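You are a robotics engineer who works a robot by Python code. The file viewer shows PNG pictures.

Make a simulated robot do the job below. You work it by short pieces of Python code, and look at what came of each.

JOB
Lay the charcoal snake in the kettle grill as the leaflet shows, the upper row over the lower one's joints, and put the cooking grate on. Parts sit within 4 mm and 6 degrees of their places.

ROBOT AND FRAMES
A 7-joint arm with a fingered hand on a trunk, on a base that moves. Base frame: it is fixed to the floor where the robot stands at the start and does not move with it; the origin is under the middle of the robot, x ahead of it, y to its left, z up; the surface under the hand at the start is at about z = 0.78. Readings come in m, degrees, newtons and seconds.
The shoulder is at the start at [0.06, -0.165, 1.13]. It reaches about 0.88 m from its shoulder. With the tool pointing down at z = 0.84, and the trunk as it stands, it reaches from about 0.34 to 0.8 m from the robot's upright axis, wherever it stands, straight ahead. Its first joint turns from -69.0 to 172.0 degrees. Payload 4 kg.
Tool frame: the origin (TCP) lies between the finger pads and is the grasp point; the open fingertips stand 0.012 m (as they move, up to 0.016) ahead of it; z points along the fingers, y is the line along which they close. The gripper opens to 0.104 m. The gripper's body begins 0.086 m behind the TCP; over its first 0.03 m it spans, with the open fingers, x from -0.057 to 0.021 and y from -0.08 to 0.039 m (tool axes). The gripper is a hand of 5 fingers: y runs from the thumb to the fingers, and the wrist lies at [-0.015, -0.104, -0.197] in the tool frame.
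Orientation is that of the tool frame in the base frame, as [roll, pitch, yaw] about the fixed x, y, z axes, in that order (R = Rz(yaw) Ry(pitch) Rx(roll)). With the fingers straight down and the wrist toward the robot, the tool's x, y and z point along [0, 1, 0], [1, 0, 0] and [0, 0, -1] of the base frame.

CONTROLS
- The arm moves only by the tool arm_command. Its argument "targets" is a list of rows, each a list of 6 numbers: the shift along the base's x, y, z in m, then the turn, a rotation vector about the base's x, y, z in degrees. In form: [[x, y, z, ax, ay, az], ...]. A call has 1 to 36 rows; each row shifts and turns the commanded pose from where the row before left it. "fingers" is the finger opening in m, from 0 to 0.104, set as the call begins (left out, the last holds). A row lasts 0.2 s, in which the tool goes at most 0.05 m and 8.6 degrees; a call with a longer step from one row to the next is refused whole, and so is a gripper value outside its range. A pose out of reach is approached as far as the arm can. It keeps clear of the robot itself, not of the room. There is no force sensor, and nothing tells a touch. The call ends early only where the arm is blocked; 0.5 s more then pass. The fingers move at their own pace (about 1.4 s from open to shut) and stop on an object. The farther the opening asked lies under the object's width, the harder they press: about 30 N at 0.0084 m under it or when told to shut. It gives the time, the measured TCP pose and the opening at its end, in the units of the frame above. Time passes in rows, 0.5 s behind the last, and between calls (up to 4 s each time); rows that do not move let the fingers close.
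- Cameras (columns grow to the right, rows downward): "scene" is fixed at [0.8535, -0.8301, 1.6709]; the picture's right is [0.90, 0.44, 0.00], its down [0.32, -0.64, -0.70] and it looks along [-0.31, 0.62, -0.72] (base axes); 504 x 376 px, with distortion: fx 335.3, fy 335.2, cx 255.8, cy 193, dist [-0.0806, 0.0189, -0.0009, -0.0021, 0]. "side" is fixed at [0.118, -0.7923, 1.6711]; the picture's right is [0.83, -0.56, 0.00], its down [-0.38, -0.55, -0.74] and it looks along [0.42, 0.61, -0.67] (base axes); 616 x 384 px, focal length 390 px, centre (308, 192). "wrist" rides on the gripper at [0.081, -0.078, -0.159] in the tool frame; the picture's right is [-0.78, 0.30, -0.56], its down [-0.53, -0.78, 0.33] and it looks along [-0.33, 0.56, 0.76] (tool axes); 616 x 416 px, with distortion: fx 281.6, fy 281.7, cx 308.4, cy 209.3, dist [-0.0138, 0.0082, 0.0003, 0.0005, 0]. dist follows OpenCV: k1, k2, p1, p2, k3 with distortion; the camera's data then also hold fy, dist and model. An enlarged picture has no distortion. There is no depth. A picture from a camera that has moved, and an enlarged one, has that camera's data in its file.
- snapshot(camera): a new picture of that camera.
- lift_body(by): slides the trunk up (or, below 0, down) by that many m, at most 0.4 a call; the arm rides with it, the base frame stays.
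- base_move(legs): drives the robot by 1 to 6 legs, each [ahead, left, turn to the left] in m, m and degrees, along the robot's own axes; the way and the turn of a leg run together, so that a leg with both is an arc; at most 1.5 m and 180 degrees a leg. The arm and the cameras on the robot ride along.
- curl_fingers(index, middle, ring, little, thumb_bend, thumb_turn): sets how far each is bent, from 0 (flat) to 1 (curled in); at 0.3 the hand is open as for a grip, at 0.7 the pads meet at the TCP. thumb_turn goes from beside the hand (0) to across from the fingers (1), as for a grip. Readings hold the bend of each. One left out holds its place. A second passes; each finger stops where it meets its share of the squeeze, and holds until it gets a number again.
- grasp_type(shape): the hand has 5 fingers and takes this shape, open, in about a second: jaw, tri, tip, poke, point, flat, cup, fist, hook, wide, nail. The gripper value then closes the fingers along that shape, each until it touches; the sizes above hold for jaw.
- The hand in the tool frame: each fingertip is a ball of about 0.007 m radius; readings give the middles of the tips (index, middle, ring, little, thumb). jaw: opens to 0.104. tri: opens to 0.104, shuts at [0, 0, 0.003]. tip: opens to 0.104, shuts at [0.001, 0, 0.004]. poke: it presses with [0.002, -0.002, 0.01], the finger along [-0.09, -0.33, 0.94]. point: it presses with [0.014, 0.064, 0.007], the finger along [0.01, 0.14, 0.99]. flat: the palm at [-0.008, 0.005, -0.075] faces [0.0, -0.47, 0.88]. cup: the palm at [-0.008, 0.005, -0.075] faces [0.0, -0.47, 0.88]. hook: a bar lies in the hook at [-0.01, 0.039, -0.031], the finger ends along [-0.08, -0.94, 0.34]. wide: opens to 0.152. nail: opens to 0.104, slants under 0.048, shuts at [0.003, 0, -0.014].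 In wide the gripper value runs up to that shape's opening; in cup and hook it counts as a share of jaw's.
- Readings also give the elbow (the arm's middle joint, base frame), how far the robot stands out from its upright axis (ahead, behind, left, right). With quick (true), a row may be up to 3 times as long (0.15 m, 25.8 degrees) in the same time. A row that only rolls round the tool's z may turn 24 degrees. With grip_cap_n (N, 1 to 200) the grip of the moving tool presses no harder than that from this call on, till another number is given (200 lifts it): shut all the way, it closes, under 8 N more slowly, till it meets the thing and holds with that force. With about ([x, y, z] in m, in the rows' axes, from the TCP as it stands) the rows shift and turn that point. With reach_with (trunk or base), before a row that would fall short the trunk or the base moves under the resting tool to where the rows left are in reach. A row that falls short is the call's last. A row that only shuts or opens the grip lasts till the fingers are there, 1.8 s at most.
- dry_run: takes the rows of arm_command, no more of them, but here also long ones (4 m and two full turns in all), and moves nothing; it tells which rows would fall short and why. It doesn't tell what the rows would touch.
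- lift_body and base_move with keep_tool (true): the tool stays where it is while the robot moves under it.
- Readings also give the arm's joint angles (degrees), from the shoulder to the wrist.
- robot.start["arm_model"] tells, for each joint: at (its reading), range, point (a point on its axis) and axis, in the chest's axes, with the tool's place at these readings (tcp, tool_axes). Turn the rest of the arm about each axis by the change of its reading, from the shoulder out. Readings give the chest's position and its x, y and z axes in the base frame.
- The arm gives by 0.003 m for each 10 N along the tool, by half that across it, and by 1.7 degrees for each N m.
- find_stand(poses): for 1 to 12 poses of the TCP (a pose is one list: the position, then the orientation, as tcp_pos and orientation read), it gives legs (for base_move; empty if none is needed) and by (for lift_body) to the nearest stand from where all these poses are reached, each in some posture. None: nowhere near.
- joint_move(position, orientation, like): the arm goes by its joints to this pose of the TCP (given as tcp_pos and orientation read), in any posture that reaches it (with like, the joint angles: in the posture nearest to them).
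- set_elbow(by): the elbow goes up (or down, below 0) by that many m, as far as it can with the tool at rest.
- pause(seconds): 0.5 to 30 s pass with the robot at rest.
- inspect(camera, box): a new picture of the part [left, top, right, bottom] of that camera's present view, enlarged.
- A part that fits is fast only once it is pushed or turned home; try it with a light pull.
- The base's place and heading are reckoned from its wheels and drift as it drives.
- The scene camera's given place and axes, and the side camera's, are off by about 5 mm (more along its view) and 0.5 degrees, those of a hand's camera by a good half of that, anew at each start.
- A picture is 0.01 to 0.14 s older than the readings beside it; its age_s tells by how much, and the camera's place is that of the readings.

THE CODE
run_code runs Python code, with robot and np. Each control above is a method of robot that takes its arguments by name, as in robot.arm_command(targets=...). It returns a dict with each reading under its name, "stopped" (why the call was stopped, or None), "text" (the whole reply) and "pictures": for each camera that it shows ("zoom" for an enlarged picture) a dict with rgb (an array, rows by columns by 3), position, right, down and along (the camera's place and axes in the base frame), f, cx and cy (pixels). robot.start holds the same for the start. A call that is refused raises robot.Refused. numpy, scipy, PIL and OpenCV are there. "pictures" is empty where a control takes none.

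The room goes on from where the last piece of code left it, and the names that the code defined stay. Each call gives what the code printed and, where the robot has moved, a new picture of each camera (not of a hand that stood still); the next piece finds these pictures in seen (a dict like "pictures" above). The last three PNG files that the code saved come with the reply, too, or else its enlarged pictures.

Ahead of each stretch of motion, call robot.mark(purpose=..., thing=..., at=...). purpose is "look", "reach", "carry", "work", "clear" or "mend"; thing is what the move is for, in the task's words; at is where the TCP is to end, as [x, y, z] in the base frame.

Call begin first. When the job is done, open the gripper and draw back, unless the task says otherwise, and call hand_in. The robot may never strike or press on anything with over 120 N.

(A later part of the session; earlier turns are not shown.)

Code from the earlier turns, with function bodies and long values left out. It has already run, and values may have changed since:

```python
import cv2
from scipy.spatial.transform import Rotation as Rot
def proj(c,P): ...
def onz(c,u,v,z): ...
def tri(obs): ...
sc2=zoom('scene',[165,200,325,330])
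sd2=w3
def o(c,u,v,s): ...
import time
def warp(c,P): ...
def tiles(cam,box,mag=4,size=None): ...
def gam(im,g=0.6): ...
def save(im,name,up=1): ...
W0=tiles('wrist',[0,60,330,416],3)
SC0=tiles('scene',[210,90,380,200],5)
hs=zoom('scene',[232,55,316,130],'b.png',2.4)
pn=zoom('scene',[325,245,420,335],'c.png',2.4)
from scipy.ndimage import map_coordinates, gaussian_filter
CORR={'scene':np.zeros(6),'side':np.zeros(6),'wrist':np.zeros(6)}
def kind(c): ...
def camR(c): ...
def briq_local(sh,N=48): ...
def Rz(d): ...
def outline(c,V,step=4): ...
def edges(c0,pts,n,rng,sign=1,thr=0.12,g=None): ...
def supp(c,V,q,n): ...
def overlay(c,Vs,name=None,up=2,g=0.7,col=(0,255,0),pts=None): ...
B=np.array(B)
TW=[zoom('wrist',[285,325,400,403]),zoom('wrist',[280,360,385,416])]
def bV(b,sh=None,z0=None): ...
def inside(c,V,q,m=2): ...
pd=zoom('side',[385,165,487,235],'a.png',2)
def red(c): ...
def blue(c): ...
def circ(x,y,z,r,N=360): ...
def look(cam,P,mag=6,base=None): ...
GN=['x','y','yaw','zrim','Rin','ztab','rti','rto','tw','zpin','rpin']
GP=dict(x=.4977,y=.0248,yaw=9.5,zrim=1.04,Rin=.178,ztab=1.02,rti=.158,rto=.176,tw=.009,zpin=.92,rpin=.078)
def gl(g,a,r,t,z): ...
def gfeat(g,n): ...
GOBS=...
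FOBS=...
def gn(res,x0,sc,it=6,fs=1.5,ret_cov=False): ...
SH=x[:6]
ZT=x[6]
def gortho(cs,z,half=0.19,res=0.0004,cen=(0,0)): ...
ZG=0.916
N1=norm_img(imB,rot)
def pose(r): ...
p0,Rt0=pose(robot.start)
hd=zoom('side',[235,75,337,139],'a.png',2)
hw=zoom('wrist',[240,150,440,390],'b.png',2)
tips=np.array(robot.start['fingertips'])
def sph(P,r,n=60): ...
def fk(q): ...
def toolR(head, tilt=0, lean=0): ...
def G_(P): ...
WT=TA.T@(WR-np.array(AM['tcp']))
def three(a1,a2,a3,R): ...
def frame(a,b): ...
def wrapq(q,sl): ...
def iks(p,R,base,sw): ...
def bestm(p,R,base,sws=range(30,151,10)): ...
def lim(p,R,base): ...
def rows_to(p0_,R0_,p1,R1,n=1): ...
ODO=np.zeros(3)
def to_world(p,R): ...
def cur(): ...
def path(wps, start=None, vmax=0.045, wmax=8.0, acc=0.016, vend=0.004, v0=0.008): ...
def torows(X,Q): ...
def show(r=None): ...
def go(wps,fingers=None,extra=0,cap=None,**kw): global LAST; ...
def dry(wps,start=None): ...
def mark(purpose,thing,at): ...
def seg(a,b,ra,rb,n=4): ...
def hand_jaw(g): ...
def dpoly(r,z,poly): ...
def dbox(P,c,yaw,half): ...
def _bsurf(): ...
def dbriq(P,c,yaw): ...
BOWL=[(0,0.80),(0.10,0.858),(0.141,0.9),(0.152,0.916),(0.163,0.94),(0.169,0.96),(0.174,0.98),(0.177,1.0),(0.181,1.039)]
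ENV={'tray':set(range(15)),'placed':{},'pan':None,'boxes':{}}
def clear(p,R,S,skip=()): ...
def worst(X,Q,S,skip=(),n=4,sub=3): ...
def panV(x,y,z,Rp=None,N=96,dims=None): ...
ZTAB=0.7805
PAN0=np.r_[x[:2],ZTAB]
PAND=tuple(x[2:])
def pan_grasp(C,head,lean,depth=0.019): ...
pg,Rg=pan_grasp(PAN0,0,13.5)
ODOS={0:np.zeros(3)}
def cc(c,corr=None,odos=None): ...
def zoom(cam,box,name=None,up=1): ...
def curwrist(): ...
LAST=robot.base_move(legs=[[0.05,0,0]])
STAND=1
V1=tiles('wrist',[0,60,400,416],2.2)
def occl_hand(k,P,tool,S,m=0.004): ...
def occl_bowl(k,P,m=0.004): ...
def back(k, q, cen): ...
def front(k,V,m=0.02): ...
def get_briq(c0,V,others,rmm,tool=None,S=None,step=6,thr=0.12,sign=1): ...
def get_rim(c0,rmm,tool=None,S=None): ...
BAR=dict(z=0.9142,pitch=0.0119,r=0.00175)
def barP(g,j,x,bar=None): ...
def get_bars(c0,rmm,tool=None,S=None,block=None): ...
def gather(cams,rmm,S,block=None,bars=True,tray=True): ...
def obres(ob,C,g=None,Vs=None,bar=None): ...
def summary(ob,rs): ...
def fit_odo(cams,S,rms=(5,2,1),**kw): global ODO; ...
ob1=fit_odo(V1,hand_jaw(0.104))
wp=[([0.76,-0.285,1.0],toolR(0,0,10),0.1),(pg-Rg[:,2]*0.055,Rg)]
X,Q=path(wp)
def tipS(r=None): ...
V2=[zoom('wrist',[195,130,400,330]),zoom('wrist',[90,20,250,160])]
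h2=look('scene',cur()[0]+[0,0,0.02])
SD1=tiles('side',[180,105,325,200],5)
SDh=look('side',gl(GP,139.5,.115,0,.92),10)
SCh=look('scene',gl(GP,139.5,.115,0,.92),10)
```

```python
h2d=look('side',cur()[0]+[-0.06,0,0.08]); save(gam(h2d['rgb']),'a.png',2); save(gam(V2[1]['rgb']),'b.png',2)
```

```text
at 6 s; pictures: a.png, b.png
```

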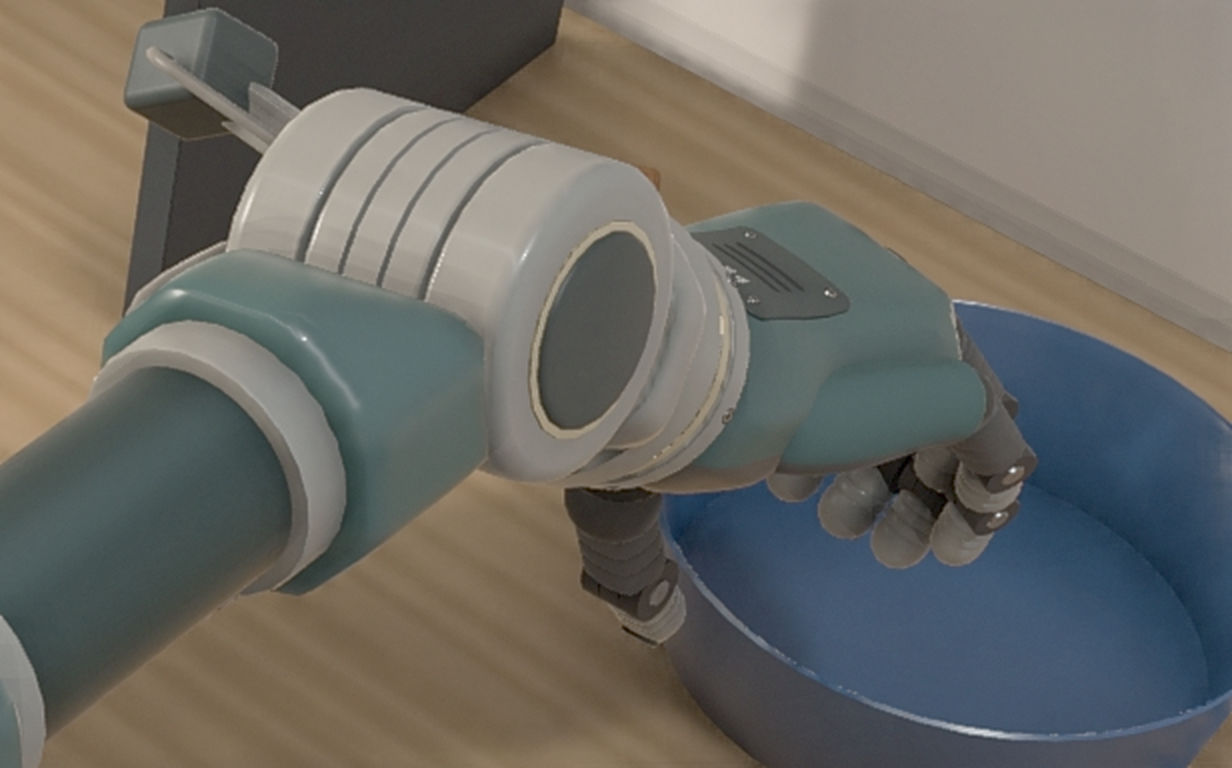

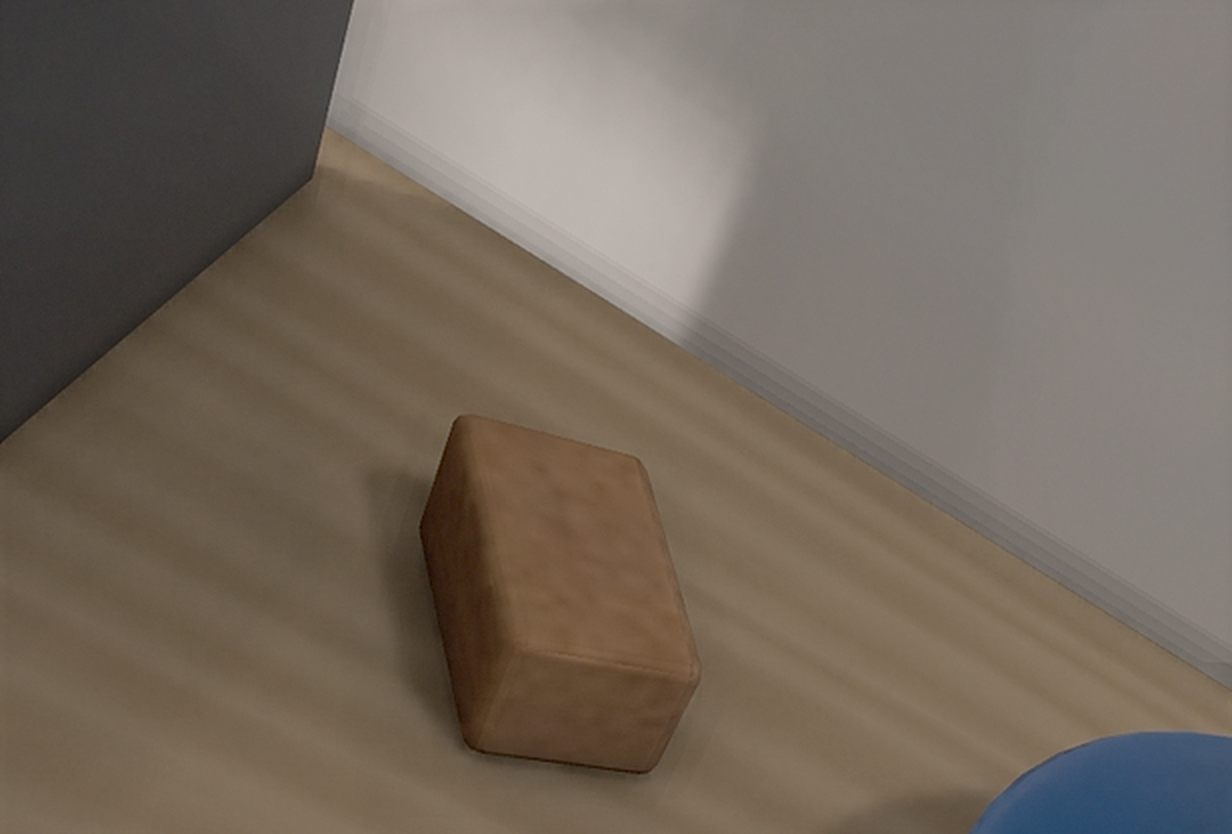

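```python
P_start=(p0,Rt0,0); P_2=(*pose(LAST),1)
HOBS=[('s1',P_start,o(hs,467,167,2.4)),('s2',P_start,o(hs,420,213,2.4)),('s3',P_start,o(hs,566,268,2.4)),('s4',P_start,o(hs,519,316,2.4)),('f1',P_start,o(hs,380,141,2.4)),('f2',P_start,o(hs,265,221,2.4)),
('f2',P_start,o(hd,316,161,2)),('s4',P_start,o(hd,518,141,2)),('s2',P_start,o(hd,398,84,2)),
('s1',P_2,o(h2,341,23,2)),('s2',P_2,o(h2,307,106,2)),('s3',P_2,o(h2,459,102,2)),('s4',P_2,o(h2,426,188,2)),('f1',P_2,o(h2,258,56,2)),('f2',P_2,o(h2,151,145,2)),
('s3',P_2,o(h2d,750,234,2)),('s4',P_2,o(h2d,830,294,2)),('s2',P_2,o(h2d,753,301,2)),('f2',P_2,o(h2d,729,416,2))]
HP={'s1':[0,-0.025,-0.126],'s2':[-0.026,-0.025,-0.126],'s3':[0,0,-0.113],'s4':[-0.026,-0.0008,-0.1134],'f1':[-0.025,-0.03,-0.15],'f2':[-0.0456,-0.0531,-0.1326]}
ft2=np.array(LAST['fingertips'])
TOBS=[(ft2[1],P_2,o(h2d,849,508,2)),(ft2[2],P_2,o(h2d,900,539,2)),(ft2[3],P_2,o(h2d,959,539,2)),(ft2[0],P_2,o(V2[0],640,428,2)),(ft2[1],P_2,o(V2[0],714,470,2)),(ft2[2],P_2,o(V2[0],790,506,2)),
(tips[1],P_start,o(hd,748,558,2)),(tips[2],P_start,o(hd,797,576,2)),(tips[2],P_start,o(hs,733,831,2.4)),(tips[1],P_start,o(hw,586,209,2)),(tips[2],P_start,o(hw,648,241,2))]
FOBS['st'].append(o(V2[1],312,178,2)); FOBS['st'].append(o(h2d,556,41,2))
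FOBS['w1'].append(o(V2[1],699,679,2)); FOBS['w2'].append(o(V2[1],643,461,2))
def panobs(c,rng,V,S=None):
    k=cc(c); p,n=outline(k,V,8); ok=~occl_hand(k,back(k,p,V.mean(0)),cur(),S) if S is not None else np.ones(len(p),bool)
    return edges(c,p[ok],n[ok],rng,-1,0.4,blue(c))
POBS=[(c,*panobs(c,5,panV(*PAN0))) for c in (pn,pd)]+[(V2[0],*panobs(V2[0],12,panV(*PAN0),hand_jaw(0.04)))]
# near rim of the pan in the wrist view (outer edge), picked by hand
PRIM=[o(V2[0],*p,2) for p in [(302,230),(311,310),(352,420),(437,528),(545,610),(690,659)]]
LASTs=LAST; LAST=robot.start; ODOs=ODO; ODO=np.zeros(3)
OB=gather(W0+TW,1.5,hand_jaw(0.104))+gather(SC0,1.5,hand_jaw(0.104),tray=False)+gather([sc2,sd2],1.5,None,bars=False)
LAST=LASTs; ODO=ODOs
OB+=ob1+gather(SD1,1.5,None,tray=False)
def bundle2(it=4):
    global B,ZT,GP,PAN0,PAND,ZTAB,ODO,HP
    fk_=list(FOBS); F0=np.array([tri([(cc(c),u,v) for c,u,v in FOBS[k]])[0] for k in fk_]).ravel(); hk=list(HP); sk=[s for s in ODOS if s>0]
    parts=[('corr',np.r_[CORR['scene'],CORR['side'],CORR['wrist']],[1e-3]*18),('g',[GP[k] for k in GN],[1e-3 if k!='yaw' else .3 for k in GN]),('b',B.ravel(),np.tile([1e-3,1e-3,1],15)),('z',[ZT,ZTAB,BAR['z'],BAR['pitch']],[1e-3,1e-3,1e-3,1e-4]),
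           ('pan',np.r_[PAN0[:2],PAND],[1e-3]*5),('F',F0,[1e-3]*len(F0)),('H',np.array([HP[k] for k in hk]).ravel(),[1e-3]*3*len(hk)),('odo',np.concatenate([ODOS[s] for s in sk]),np.tile([1e-3,1e-3,.1],len(sk)))]
    idx=np.cumsum([0]+[len(p[1]) for p in parts]); x0=np.concatenate([p[1] for p in parts]); sc=np.concatenate([p[2] for p in parts]); L=briq_local(SH); B0=B.copy()
    def un(x):
        d={p[0]:x[idx[i]:idx[i+1]] for i,p in enumerate(parts)}; d['corr']=dict(zip(['scene','side','wrist'],d['corr'].reshape(3,6))); d['g']=dict(zip(GN,d['g'])); d['b']=d['b'].reshape(-1,3)
        d['odo']={0:np.zeros(3),**dict(zip(sk,d['odo'].reshape(-1,3)))}; d['H']=dict(zip(hk,d['H'].reshape(-1,3))); return d
    def res(x,split=False):
        d=un(x); cs={}; corr=d['corr']
        def C(c):
            if id(c) not in cs: cs[id(c)]=cc(c,corr,d['odo'])
            return cs[id(c)]
        def TW_(P,v): od=d['odo'][P[2]]; return Rz(od[2])@(P[0]+P[1]@v)+[od[0],od[1],0]
        Vs=[L@Rz(k[2]).T+np.array([k[0],k[1],d['z'][0]+SH[2]/2]) for k in d['b']]; R={}
        R['e']=0.25*np.concatenate(obres(OB,C,d['g'],Vs,dict(z=d['z'][2],pitch=d['z'][3])))
        R['g']=0.7*np.concatenate([(proj(C(c),gfeat(d['g'],n))[0]-[u,v]) for n,(c,u,v) in GOBS])
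        R['f']=0.7*np.concatenate([(proj(C(c),d['F'][3*j:3*j+3])[0]-[u,v]) for j,k in enumerate(fk_) for c,u,v in FOBS[k]])
        R['h']=np.concatenate([(proj(C(c),TW_(P,d['H'][n]))[0]-[u,v]) for n,P,(c,u,v) in HOBS])
        R['t']=0.5*np.concatenate([(proj(C(c),TW_(P,t))[0]-[u,v]) for t,P,(c,u,v) in TOBS])
        pn_=d['pan']; V=panV(pn_[0],pn_[1],d['z'][1],dims=tuple(pn_[2:]))
        R['pan']=np.concatenate([0.25*supp(C(c),V,q,n) for c,q,n in POBS]+[[(np.hypot(*(onz(C(c),u,v,d['z'][1]+pn_[4])[:2]-pn_[:2]))-pn_[2])/0.0005 for c,u,v in PRIM]])
        R['p']=np.r_[corr['scene']/np.r_[.004,.004,.007,[.007]*3],corr['side']/np.r_[.004,.004,.007,[.007]*3],corr['wrist']/np.r_[[.003]*3,[.005]*3],((d['b']-B0)/[.05,.05,30]).ravel(),(d['F'].reshape(-1,3)[fk_.index('st'),2]-d['z'][1])/0.0003,np.concatenate([d['odo'][s]/[.01,.01,1] for s in sk])]
        return R if split else np.concatenate(list(R.values()))
    s=gn(res,x0,sc,it,1.0); d=un(s.x); CORR.update(d['corr']); GP=d['g']; B=d['b']; ZT,ZTAB,BAR['z'],BAR['pitch']=d['z']; PAN0=np.r_[d['pan'][:2],ZTAB]; PAND=tuple(d['pan'][2:]); ODOS.update(d['odo']); ODO=ODOS[STAND].copy(); HP=d['H']
    R=res(s.x,True); print({k:(len(v),round(float(np.sqrt(np.mean(v**2))),2)) for k,v in R.items()}); print({k:round(float(v),4) for k,v in GP.items()}); print('z',d['z'],'pan',d['pan'],'odo',ODOS)
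    for k in CORR: print(k,(CORR[k][:3]*1000).round(1),np.degrees(CORR[k][3:]).round(2))
    return R
t0=time.time(); R=bundle2(); print(time.time()-t0); print(R['h'].round(1),R['t'].round(1)*2,R['f'].round(1))
_=overlay(V2[0],[panV(*PAN0),panV(*PAN0)[96:]]+tipS(),'a.png')
```

```text
{'e': (3093, 0.13), 'g': (54, 0.44), 'f': (40, 0.35), 'h': (38, 0.2), 't': (22, 0.67), 'pan': (258, 0.28), 'p': (67, 0.27)}
{'x': 0.4952, 'y': 0.034, 'yaw': 10.322, 'zrim': 1.0396, 'Rin': 0.181, 'ztab': 1.0194, 'rti': 0.1601, 'rto': 0.1781, 'tw': 0.0098, 'zpin': 0.9223, 'rpin': 0.0785}
z [0.7829 0.7806 0.9135 0.012 ] pan [ 0.9431 -0.303   0.0826  0.071   0.0487] odo {0: array([0., 0., 0.]), 1: array([ 0.0008,  0.0015, -0.0367])}
scene [ 0.2  0.3 -1.6] [ 0.25 -0.02  0.22]
side [-1.2  1.9 -1.9] [-0.01 -0.    0.03]
wrist [ 1.8 -2.7 -2.9] [ 0.35  0.06 -0.06]
14.192923545837402
[ 0.  -0.  -0.2  0.2  0.1 -0.1  0.1 -0.  -0.   0.  -0.  -0.3  0.6 -0.1  0.  -0.1 -0.1 -0.3 -0.   0.   0.   0.4  0.  -0.1 -0.   0.   0.  -0.   0.   0.   0.1
  0.2 -0.1  0.1 -0.2 -0.2 -0.6  0.4] [-1.6  0.6  0.2 -1.8  1.   1.8 -1.6 -2.  -1.   1.8 -0.4 -0.6  1.8 -1.2  0.2  0.4 -1.4 -0.2  0.6 -0.4  3.   1.2] [-0.3 -0.9  0.   0.7 -0.   0.3 -0.1  0.1 -0.6  0.6  0.1 -0.5  0.1  0.3  0.1 -0.4  0.1  0.2  0.1 -0.2  0.5 -0.2 -0.1 -0.8  0.   0.6 -0.2  0.1  0.4  0.  -0.1
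 -0.1  0.1  0.3  0.3 -0.1 -0.4 -0.1  0.3  0.5]
at 6 s; pictures: a.png
```

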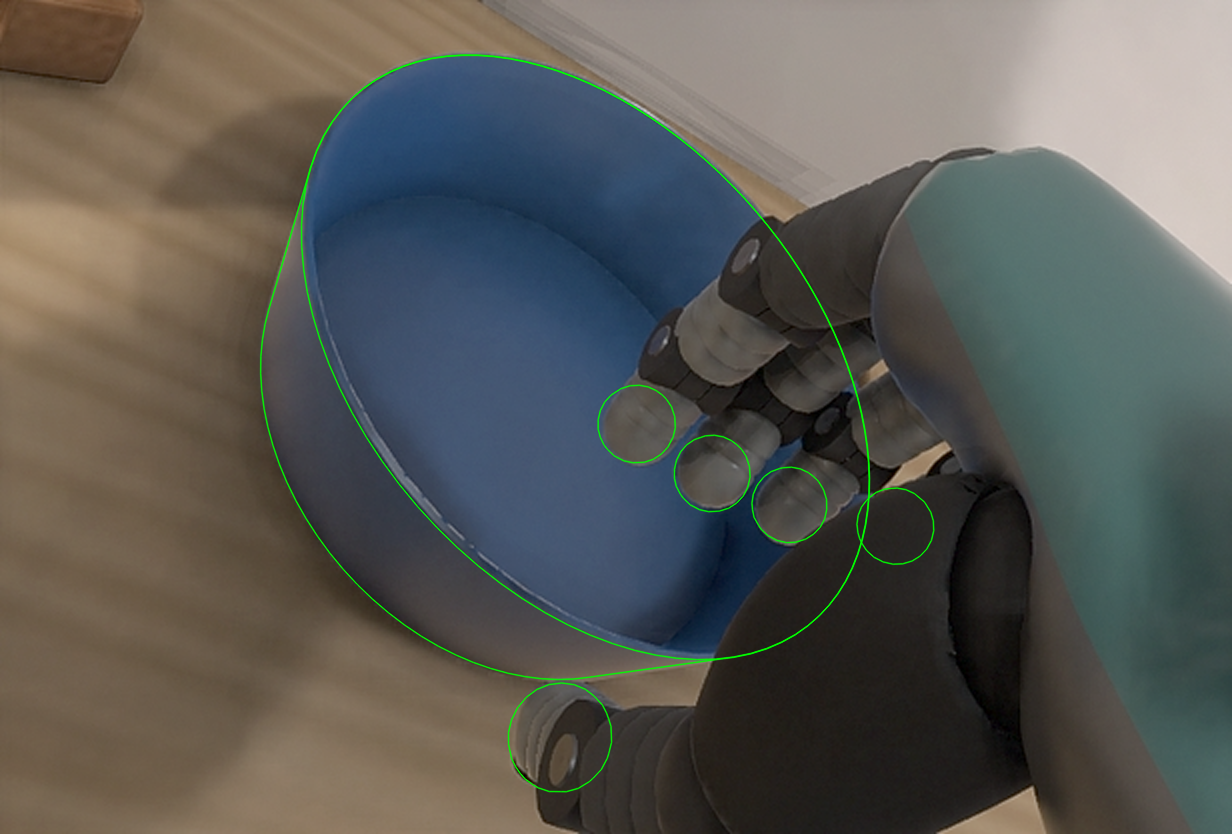

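```python
ZG=BAR['z']+0.00175; SH=SH*[1.0045,1.0045,1.0045,1,1.0045,1]; BT,BE=_bsurf(); ENV['pan']=PAN0
def sH(u,v): return (cc(SDh),u/1.6,v/1.6)
def cH(u,v): return (cc(SCh),u*504/986,(v-614)*376/736)
for n,a,b in [('wall far-in top',(569,240),(533,915)),('inner wall top +',(609,267),(606,970)),('inner wall top -',(596,341),(597,1003)),]:
    pass
def pol(P): P=G_(P); return P,round(float(np.hypot(*P[:2])),4),round(float(np.degrees(np.arctan2(P[1],P[0]))),2)
# ring radius from the wrist tiles
im=gortho(W0,BAR['z']-0.0005,0.16,0.0002).astype(float).mean(2); out=[]
for a in (0,15,30,45,-15,-30,-45,-60,-75,-90,-105,-120):
    rr=np.arange(0.138,0.153,0.0001); a2=np.radians(a+0.0); v=map_coordinates(im,[(0.16-rr*np.cos(a2))/.0002-.5,(0.16-rr*np.sin(a2))/.0002-.5],order=1); d=np.gradient(gaussian_filter(v,2)); out.append(rr[np.argmin(d)])
print('ring outer edge',np.array(out))
gg=N1.astype(float).mean(2); out=[]
for a in (90,-90,180,165,-165,150,-150,0):
    rr=np.arange(370,415,.5); a2=np.radians(a); v=map_coordinates(gg,[650-rr*np.cos(a2)-.5,649.5-rr*np.sin(a2)-.5],order=1); out.append(gaussian_filter(v,2).round(0)[::4])
print(np.arange(370,415,2)); print(np.array(out))
def hview(c,z):
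    n=400; X=0.035-(np.arange(n)+.5)*0.000175; P=np.zeros((n,n,3)); P[...,0]=X[:,None]+0.115; P[...,1]=X[None,:]; P=P@Rz(GP['yaw']+139.5).T+[GP['x'],GP['y'],z]; im=gam(warp(cc(c),P)[0]); im[200,::4]=255; im[::4,200]=255; return im
save(np.vstack([np.hstack([hview(c,z) for z in (0.917,0.924,0.928)]) for c in (SCh,SDh,W0[1])]),'a.png')
```

```text
ring outer edge [0.1465 0.1459 0.1466 0.1457 0.1459 0.1467 0.1462 0.1444 0.1386 0.1474 0.1385 0.1469]
[370 372 374 376 378 380 382 384 386 388 390 392 394 396 398 400 402 404 406 408 410 412 414]
[[30. 22. 16. 18. 22. 25. 25. 23. 21. 24. 36. 50. 56. 51. 38. 25. 22. 27. 33. 30. 24. 21. 22.]
 [40. 49. 64. 84. 92. 77. 49. 24. 16. 24. 39. 52. 55. 47. 35. 26. 25. 27. 28. 27. 24. 23. 23.]
 [23. 24. 24. 24. 24. 24. 24. 24. 23. 23. 23. 24. 24. 23. 23. 23. 23. 23. 23. 23. 23. 23. 24.]
 [24. 23. 24. 24. 24. 24. 22. 21. 24. 34. 49. 61. 59. 43. 27. 22. 28. 39. 48. 50. 49. 47. 44.]
 [25. 26. 26. 24. 24. 24. 23. 22. 22. 27. 43. 58. 65. 58. 41. 27. 25. 31. 39. 43. 44. 43. 42.]
 [23. 24. 24. 25. 25. 23. 20. 20. 26. 44. 67. 79. 69. 46. 26. 19. 23. 33. 43. 49. 49. 47. 47.]
 [23. 23. 23. 23. 22. 22. 22. 20. 24. 37. 57. 77. 88. 83. 61. 35. 22. 23. 35. 42. 42. 42. 42.]
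 [26. 29. 28. 23. 21. 22. 22. 23. 23. 23. 23. 24. 23. 23. 23. 23. 23. 24. 24. 24. 24. 23. 22.]]
at 6 s; pictures: a.png
```

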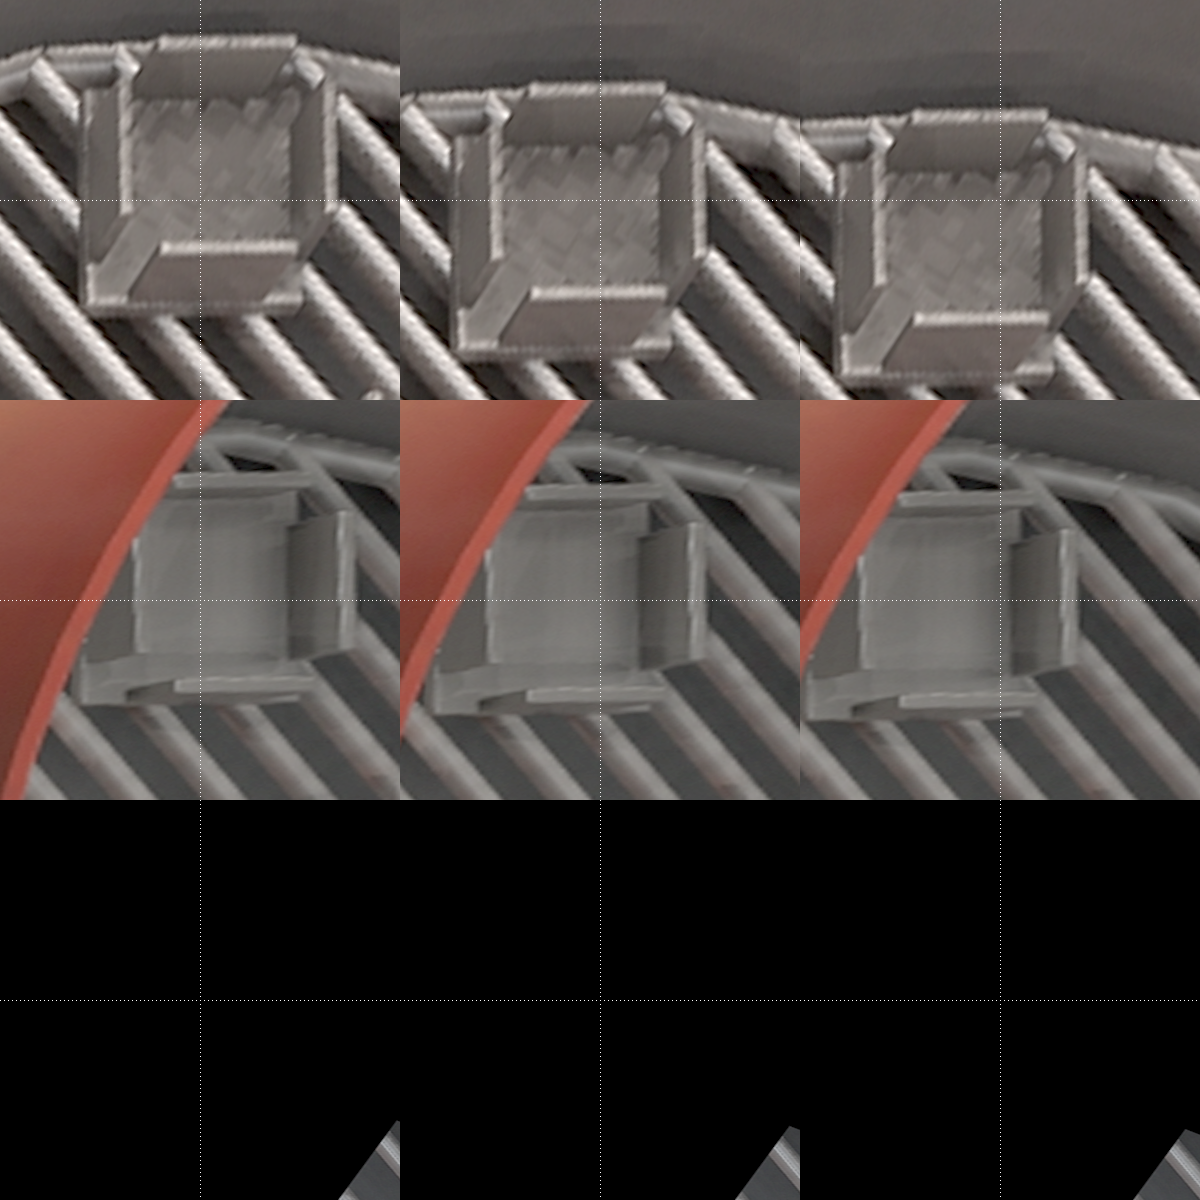

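```python
R0=0.116
pg,Rg=pan_grasp(PAN0,0,13.5,0.019); print(pg)
mark('reach','water pan',pg)
go([(pg,Rg,0,0.02)])
LAST=robot.arm_command(targets=[[0]*6],fingers=0.0); show(); print(LAST['fingertips'],LAST['bend'])
def pan_fit(cams,X,S,rngs=(14,5,3),prior=(0.02,0.5)):
    # X: position of the bottom's middle and tilt (rotation vector x,y)
    X=np.array(X,float); X0=X.copy(); Vf=lambda y:panV(*y[:3],Rp=Rot.from_rotvec([y[3],y[4],0]).as_matrix())
    for rng in rngs:
        ob=[]
        for c in cams:
            k=cc(c); V=Vf(X); p,n=outline(k,V,8); Pb=back(k,p,V.mean(0)); ok=~occl_bowl(k,Pb)
            if S is not None: ok&=~occl_hand(k,back(k,p,V.mean(0)+0.1*(V.mean(0)-k['position'])),cur(),S)
            q,nn=edges(c,p[ok],n[ok],rng,-1,0.3,blue(c))
            if len(q)>3: ob.append((k,q,nn))
        s=gn(lambda y:np.concatenate([supp(k,Vf(y),q,n) for k,q,n in ob]+[(y-X0)/np.r_[[prior[0]]*3,[prior[1]]*2]]),X,[1e-3]*3+[.01]*2,6,1.0); X=s.x
    print('pan',X[:3],'tilt deg',np.degrees(X[3:]).round(1),'med',np.median(np.abs(s.fun)).round(2),[len(q) for k,q,n in ob]); return X,Vf(X)
cs=[zoom('wrist',[170,110,420,330]),look('scene',PAN0,4),look('side',PAN0,4)]
PX,V=pan_fit(cs,np.r_[PAN0,0,0],hand_jaw(0.002))
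overlay(cs[0],[V,V[96:]],'a.png'); _=overlay(cs[2],[V,V[96:]],'b.png')
```

```text
[ 0.8654 -0.299   0.8132]
rows 4 err mm [-2.1 -0.2  1. ] deg [ 0.3  -0.1  -0.24]
t 6.8 tcp [ 0.8633 -0.2992  0.8142] gap 0.0396 stopped None q [71.1, 31.1, -73.3, 38.2, -114.0, 31.1, -168.5] elb [0.3957, -0.322, 1.0359]
t 9.1 tcp [ 0.8635 -0.2994  0.814 ] gap 0.0 stopped None q [71.1, 31.0, -73.3, 38.0, -113.9, 31.0, -168.7] elb [0.3958, -0.3239, 1.0354]
[[0.0065, 0.0058, 0.0048], [-0.0097, 0.0061, 0.003], [-0.0273, 0.0095, -0.0002], [-0.0418, 0.0178, -0.0119], [-0.0006, -0.0059, 0.0016]] [0.7, 0.71, 0.68, 0.63, 0.71, 1.0]
pan [ 0.9401 -0.3034  0.7801] tilt deg [ 0.1 -0.3] med 0.5 [73, 66, 60]
at 9 s; pictures: scene, wrist, side, a.png, b.png
```

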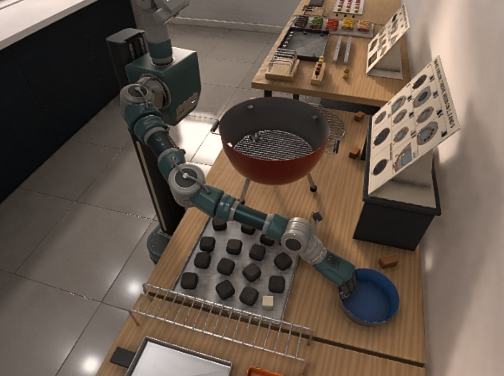

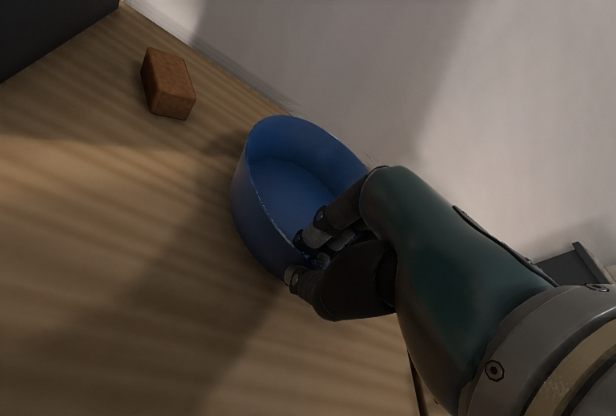

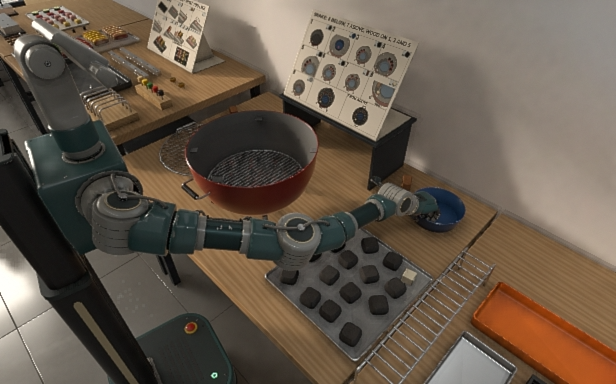

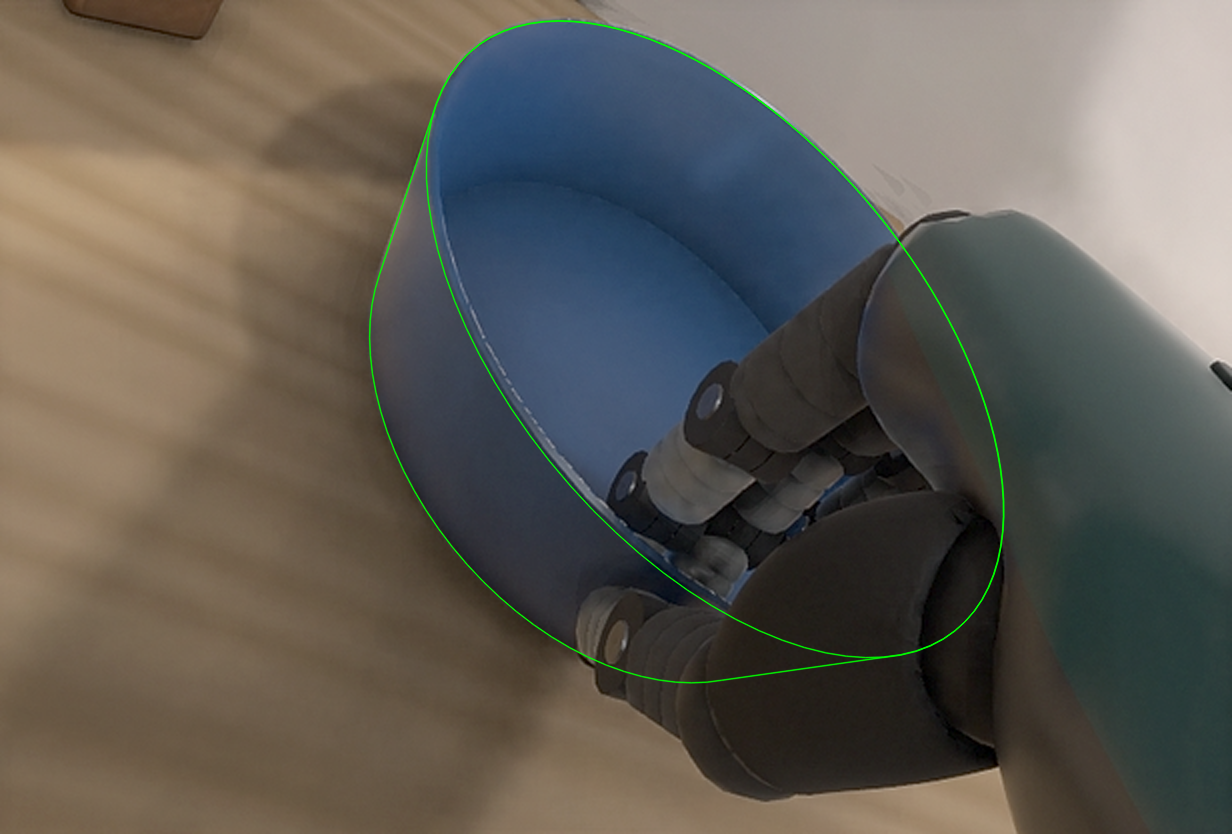

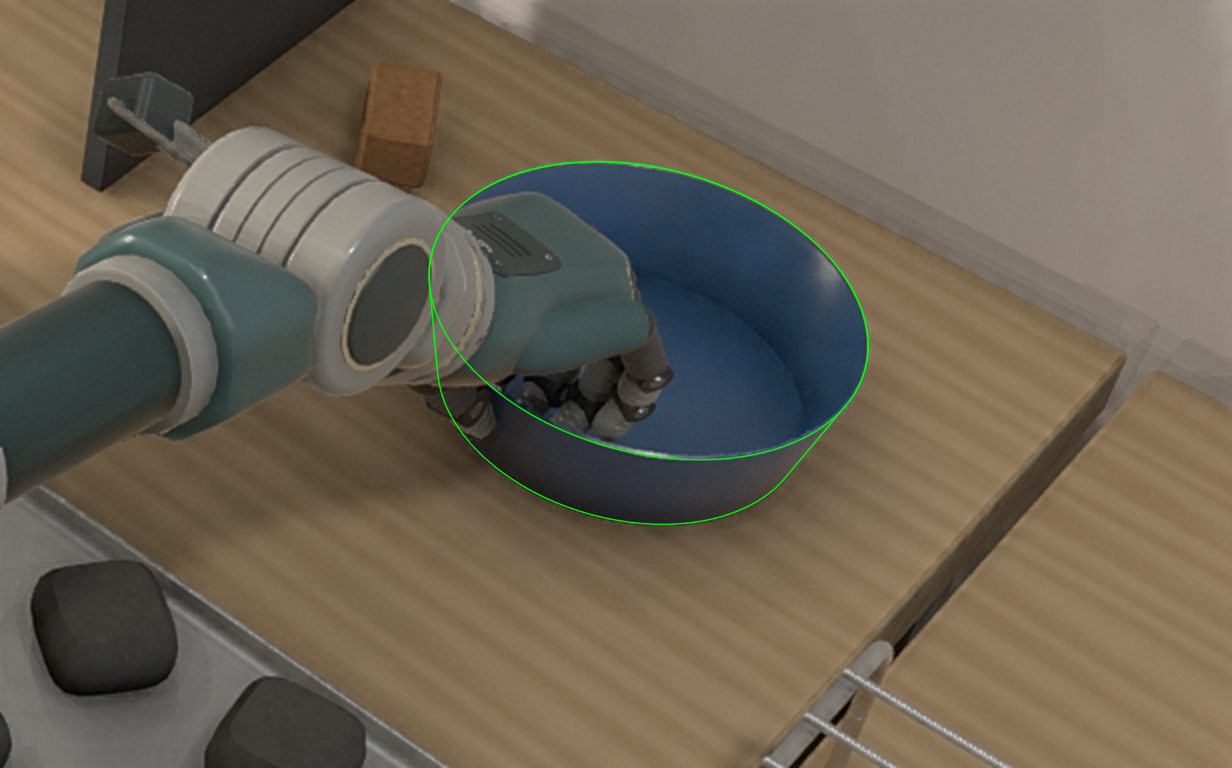

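```python
p,R=cur(); PANT=(R.T@(PX[:3]-p),R.T@Rot.from_rotvec([PX[3],PX[4],0]).as_matrix())
mark('carry','water pan',pan_grasp([GP['x'],GP['y'],ZG],0,8)[0])
go([(p+[-0.012,0,0.06],R,0,0.015)]); print(LAST['fingertips'])
def pan_now():
    p,R=cur(); n=(R@PANT[1])[:,2]; rv=np.cross([0,0,1],n); rv*=np.arcsin(np.linalg.norm(rv))/max(np.linalg.norm(rv),1e-9); return np.r_[p+R@PANT[0],rv[:2]]
X=pan_now()
cs=[zoom('wrist',[170,110,420,330]),look('scene',X[:3],4),look('side',X[:3],4)]
V=panV(*X[:3],Rp=Rot.from_rotvec([X[3],X[4],0]).as_matrix())
overlay(cs[0],[V,V[96:]],'a.png'); _=overlay(cs[2],[V,V[96:]],'b.png')
```

```text
rows 5 err mm [-1.1  1.   1. ] deg [-0.1 -0.1 -0. ]
t 10.7 tcp [ 0.8504 -0.2984  0.875 ] gap 0.0 stopped None q [75.2, 37.7, -74.3, 51.1, -118.4, 38.4, -160.2] elb [0.3818, -0.3568, 1.0576]
[[0.0072, 0.007, 0.0054], [-0.0107, 0.0053, 0.0025], [-0.027, 0.0081, -0.0004], [-0.0424, 0.0136, -0.0133], [0.0008, -0.0058, 0.0029]]
at 11 s; pictures: scene, wrist, side, a.png, b.png
```

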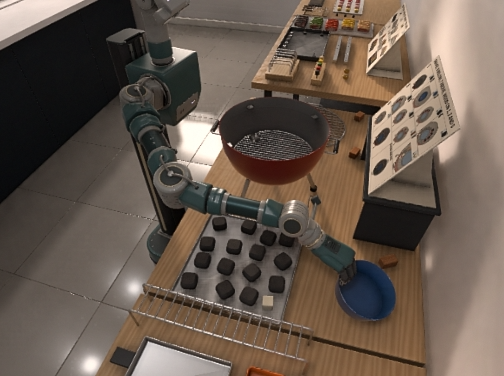

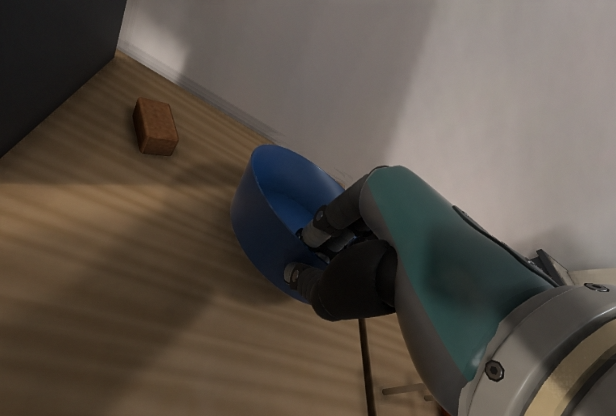

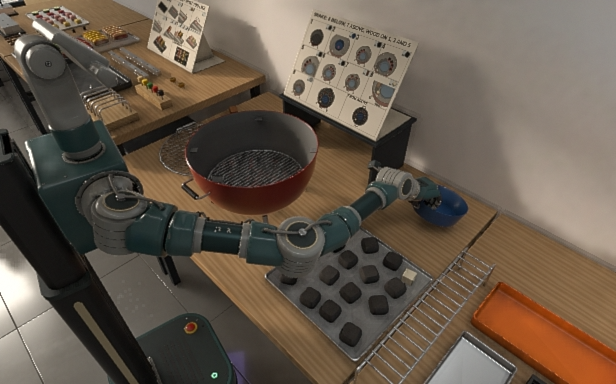

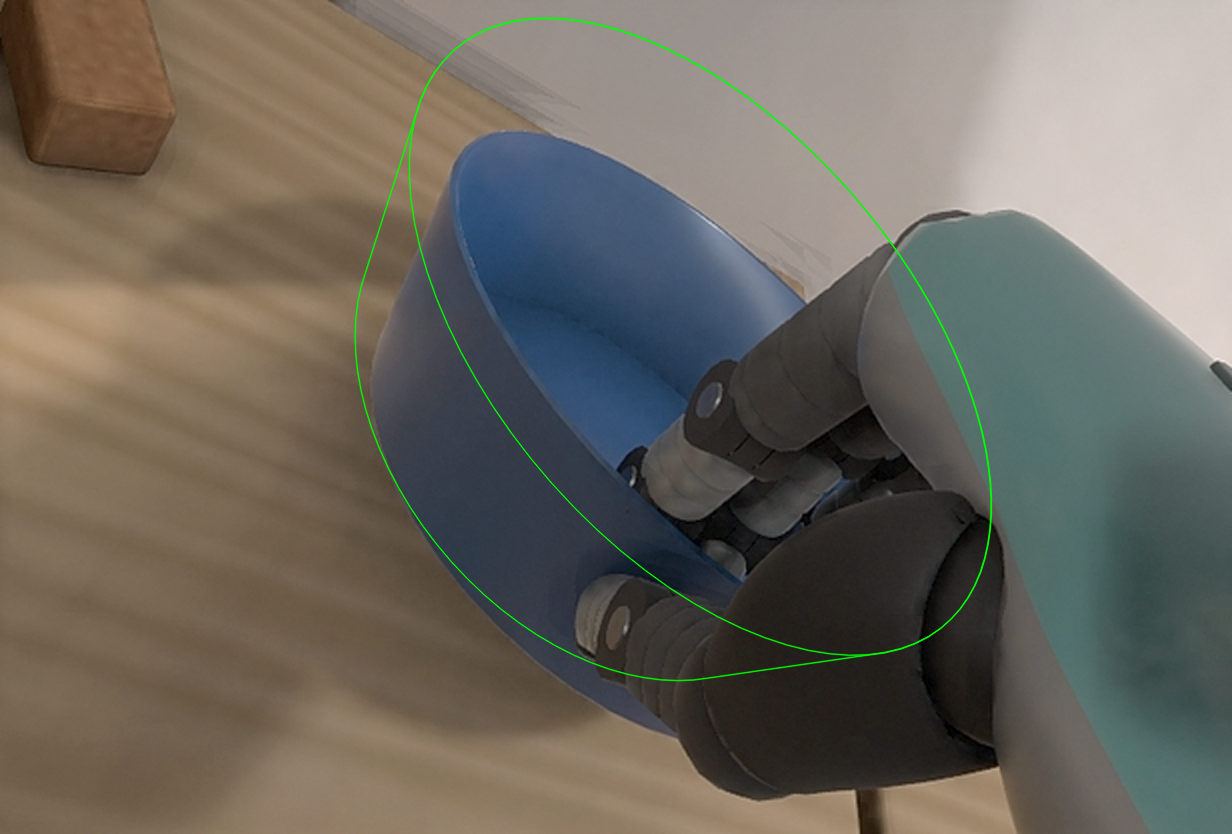

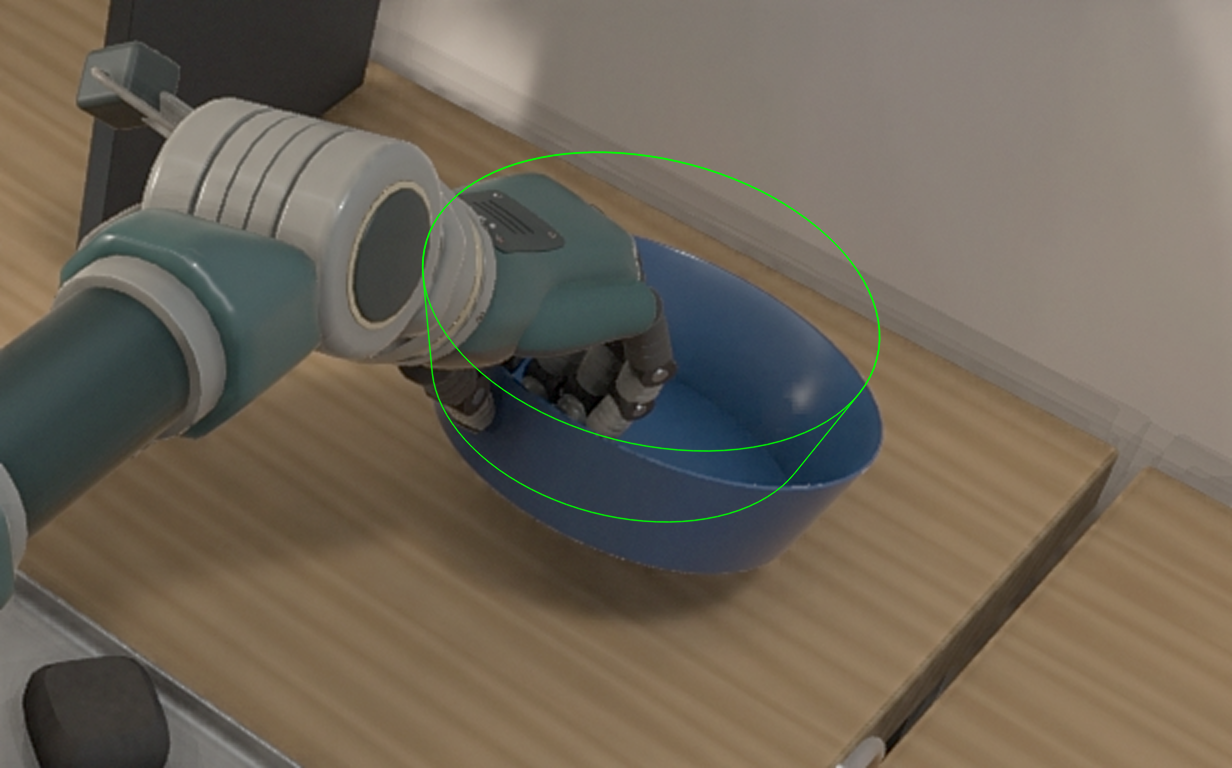

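```python
p,R=cur(); best=None
for a in (12,16,20,24):
    Rs=Rot.from_rotvec([0,np.radians(a),0]).as_matrix(); X0=np.r_[p+Rs@(X[:3]-p),0,np.radians(a)]
    Xn,V=pan_fit(cs,X0,hand_jaw(0.002),(25,10,4))
print('lowest',V[:,2].min()-ZTAB)
Rp=Rot.from_rotvec([Xn[3],Xn[4],0]).as_matrix(); print('thumb, index in pan frame',[(Rp.T@(p+R@np.array(t)-Xn[:3])).round(4) for t in LAST['fingertips']])
overlay(cs[0],[V,V[96:]],'a.png'); _=overlay(cs[1],[V,V[96:]],'b.png')
```

```text
pan [ 0.9156 -0.3151  0.8243] tilt deg [ 1.8 14.8] med 0.7 [60, 77, 54]
pan [ 0.9156 -0.3151  0.8243] tilt deg [ 1.8 14.8] med 0.69 [60, 77, 54]
pan [ 0.9156 -0.3151  0.8242] tilt deg [ 1.8 14.8] med 0.72 [60, 77, 55]
pan [ 0.9155 -0.3149  0.8239] tilt deg [ 2.  15.3] med 0.45 [45, 76, 52]
lowest 0.02441640173764359
thumb, index in pan frame [array([-0.0674,  0.0251,  0.03  ]), array([-0.0705,  0.0073,  0.0322]), array([-0.0695, -0.0089,  0.0366]), array([-0.0711, -0.0239,  0.051 ]), array([-0.0799,  0.0187,  0.0261])]
at 11 s; pictures: a.png, b.png
```

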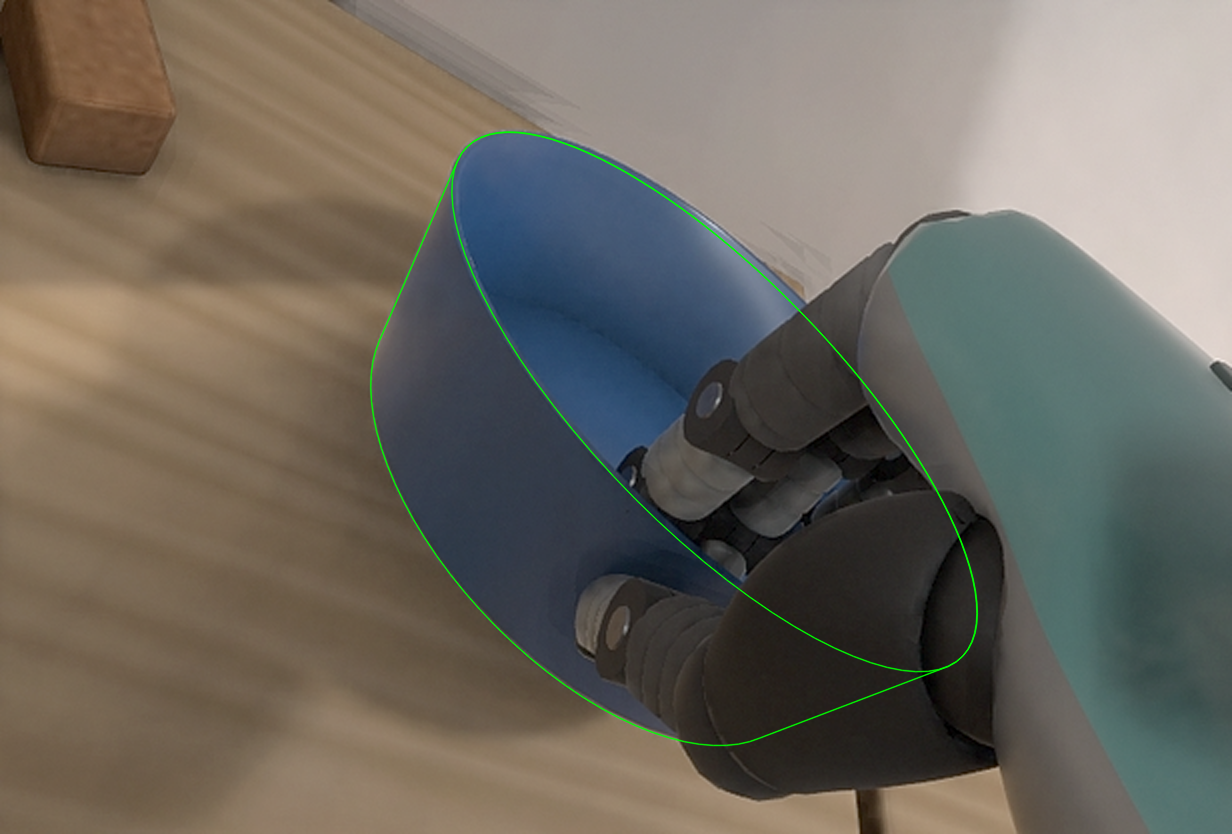

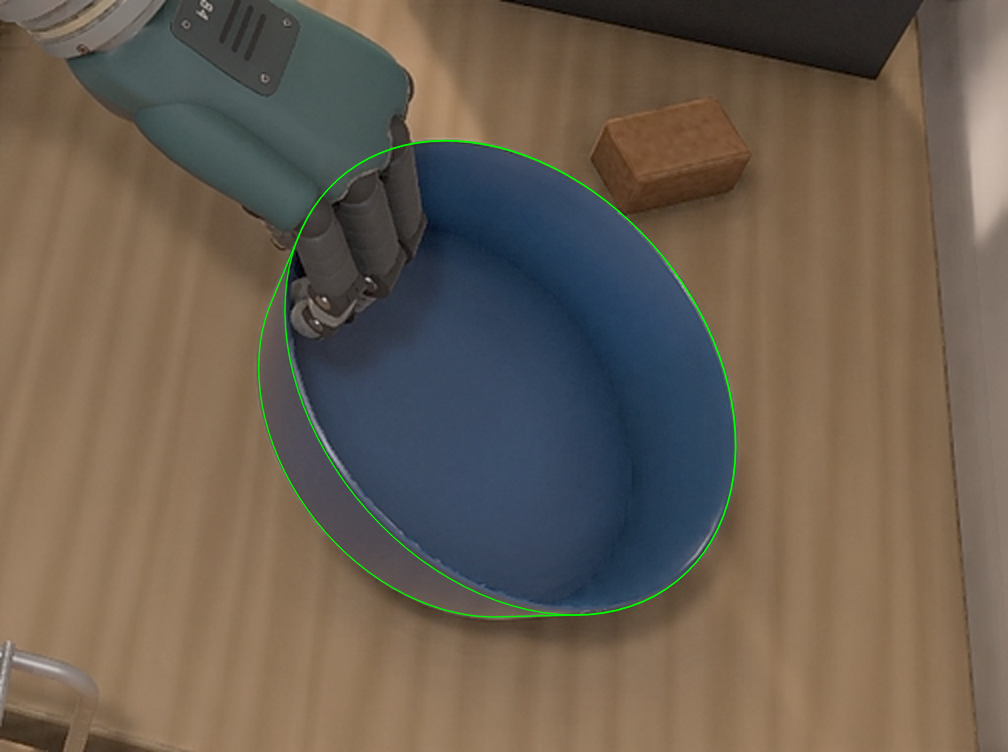

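```python
PANT=(R.T@(Xn[:3]-p),R.T@Rp)
def BASE():
    c=LAST['chest position']; x=LAST['chest axes'][0]; w=Rz(ODO[2])@np.array(c)+[ODO[0],ODO[1],0]; return (w[0],w[1]+0.0027,np.degrees(np.arctan2(x[1],x[0]))+ODO[2],c[2]-1.13)
t,Rt,ps,ax=fk(LAST['joint angles']); print(t+LAST['chest position'],LAST['tcp_pos'],np.linalg.norm(ps[5]-ps[1]),np.linalg.norm(p+R@WT-[0.108,-0.165,1.13]))
def pan_spheres():
    V=np.vstack([circ(0,0,z,PAND[1]+(PAND[0]-PAND[1])*z/PAND[2],24) for z in (0.002,0.025,0.047)]); return np.c_[V@PANT[1].T+PANT[0],np.full(len(V),0.002)]
def pan_final(head,lean):
    # TCP when the pan stands level in the middle, pinched where it is pinched now
    R_=toolR(head,0,lean); az=head-13.5; pin=np.array([GP['x'],GP['y'],ZG])+Rz(az)@[-0.0765,0,0.028]
    return pin-R_@[0,0,0.003],R_,az
ENV['pan']=None
for head in (-30,-15,0,15,30,45):
    pf,Rf,az=pan_final(head,7); up=pf+Rz(az)@[0.018,0,0.05]; Ru=toolR(head,0,12)
    wp=[([0.70,-0.29,1.09],toolR(0,0,22),0.12),([up[0]+0.03,up[1]-0.02,1.17],toolR(head,0,18),0.08),(up,Ru,0.01,0.03),(pf,Rf)]
    print(head,dry(wp).split('\n')[0][:300],lim(pf,Rf,BASE()),sorted((round(v*1000),k) for k,v in clear(pf,Rf,hand_jaw(0.03)).items())[:3])
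```

```text
[ 0.8497 -0.2975  0.8818] [0.8498, -0.2993, 0.875] 0.6128197158668196 0.6186743963860929
-30 every row is in reach  17 j2 130 [(4, 'holder'), (15, 'bowl'), (17, 'floor')]
-15 every row is in reach  14 j4 150 [(4, 'holder'), (15, 'bowl'), (17, 'floor')]
0 every row is in reach   5 j4 150 [(10, 'holder'), (15, 'bowl'), (17, 'floor')]
15 every row is in reach   0 j4 150 [(15, 'bowl'), (17, 'floor'), (32, 'holder')]
30 would fall short: row 3, 4 (row 3: joint 4 at its end (1 is at the shoulder); short by 0.023 m and 0.0 degrees; the last pose is in reach with the trunk moved by -0.1 m; with reach_with the robot looks for a place from which the rows are in reach)  -2 j4 150 [(15, 'bowl'), (17, 'floor'), (42, 'hndl')]
45 every row is in reach   0 j4 130 [(15, 'bowl'), (17, 'floor'), (30, 'tab')]
at 11 s; pictures: scene, wrist, side
```

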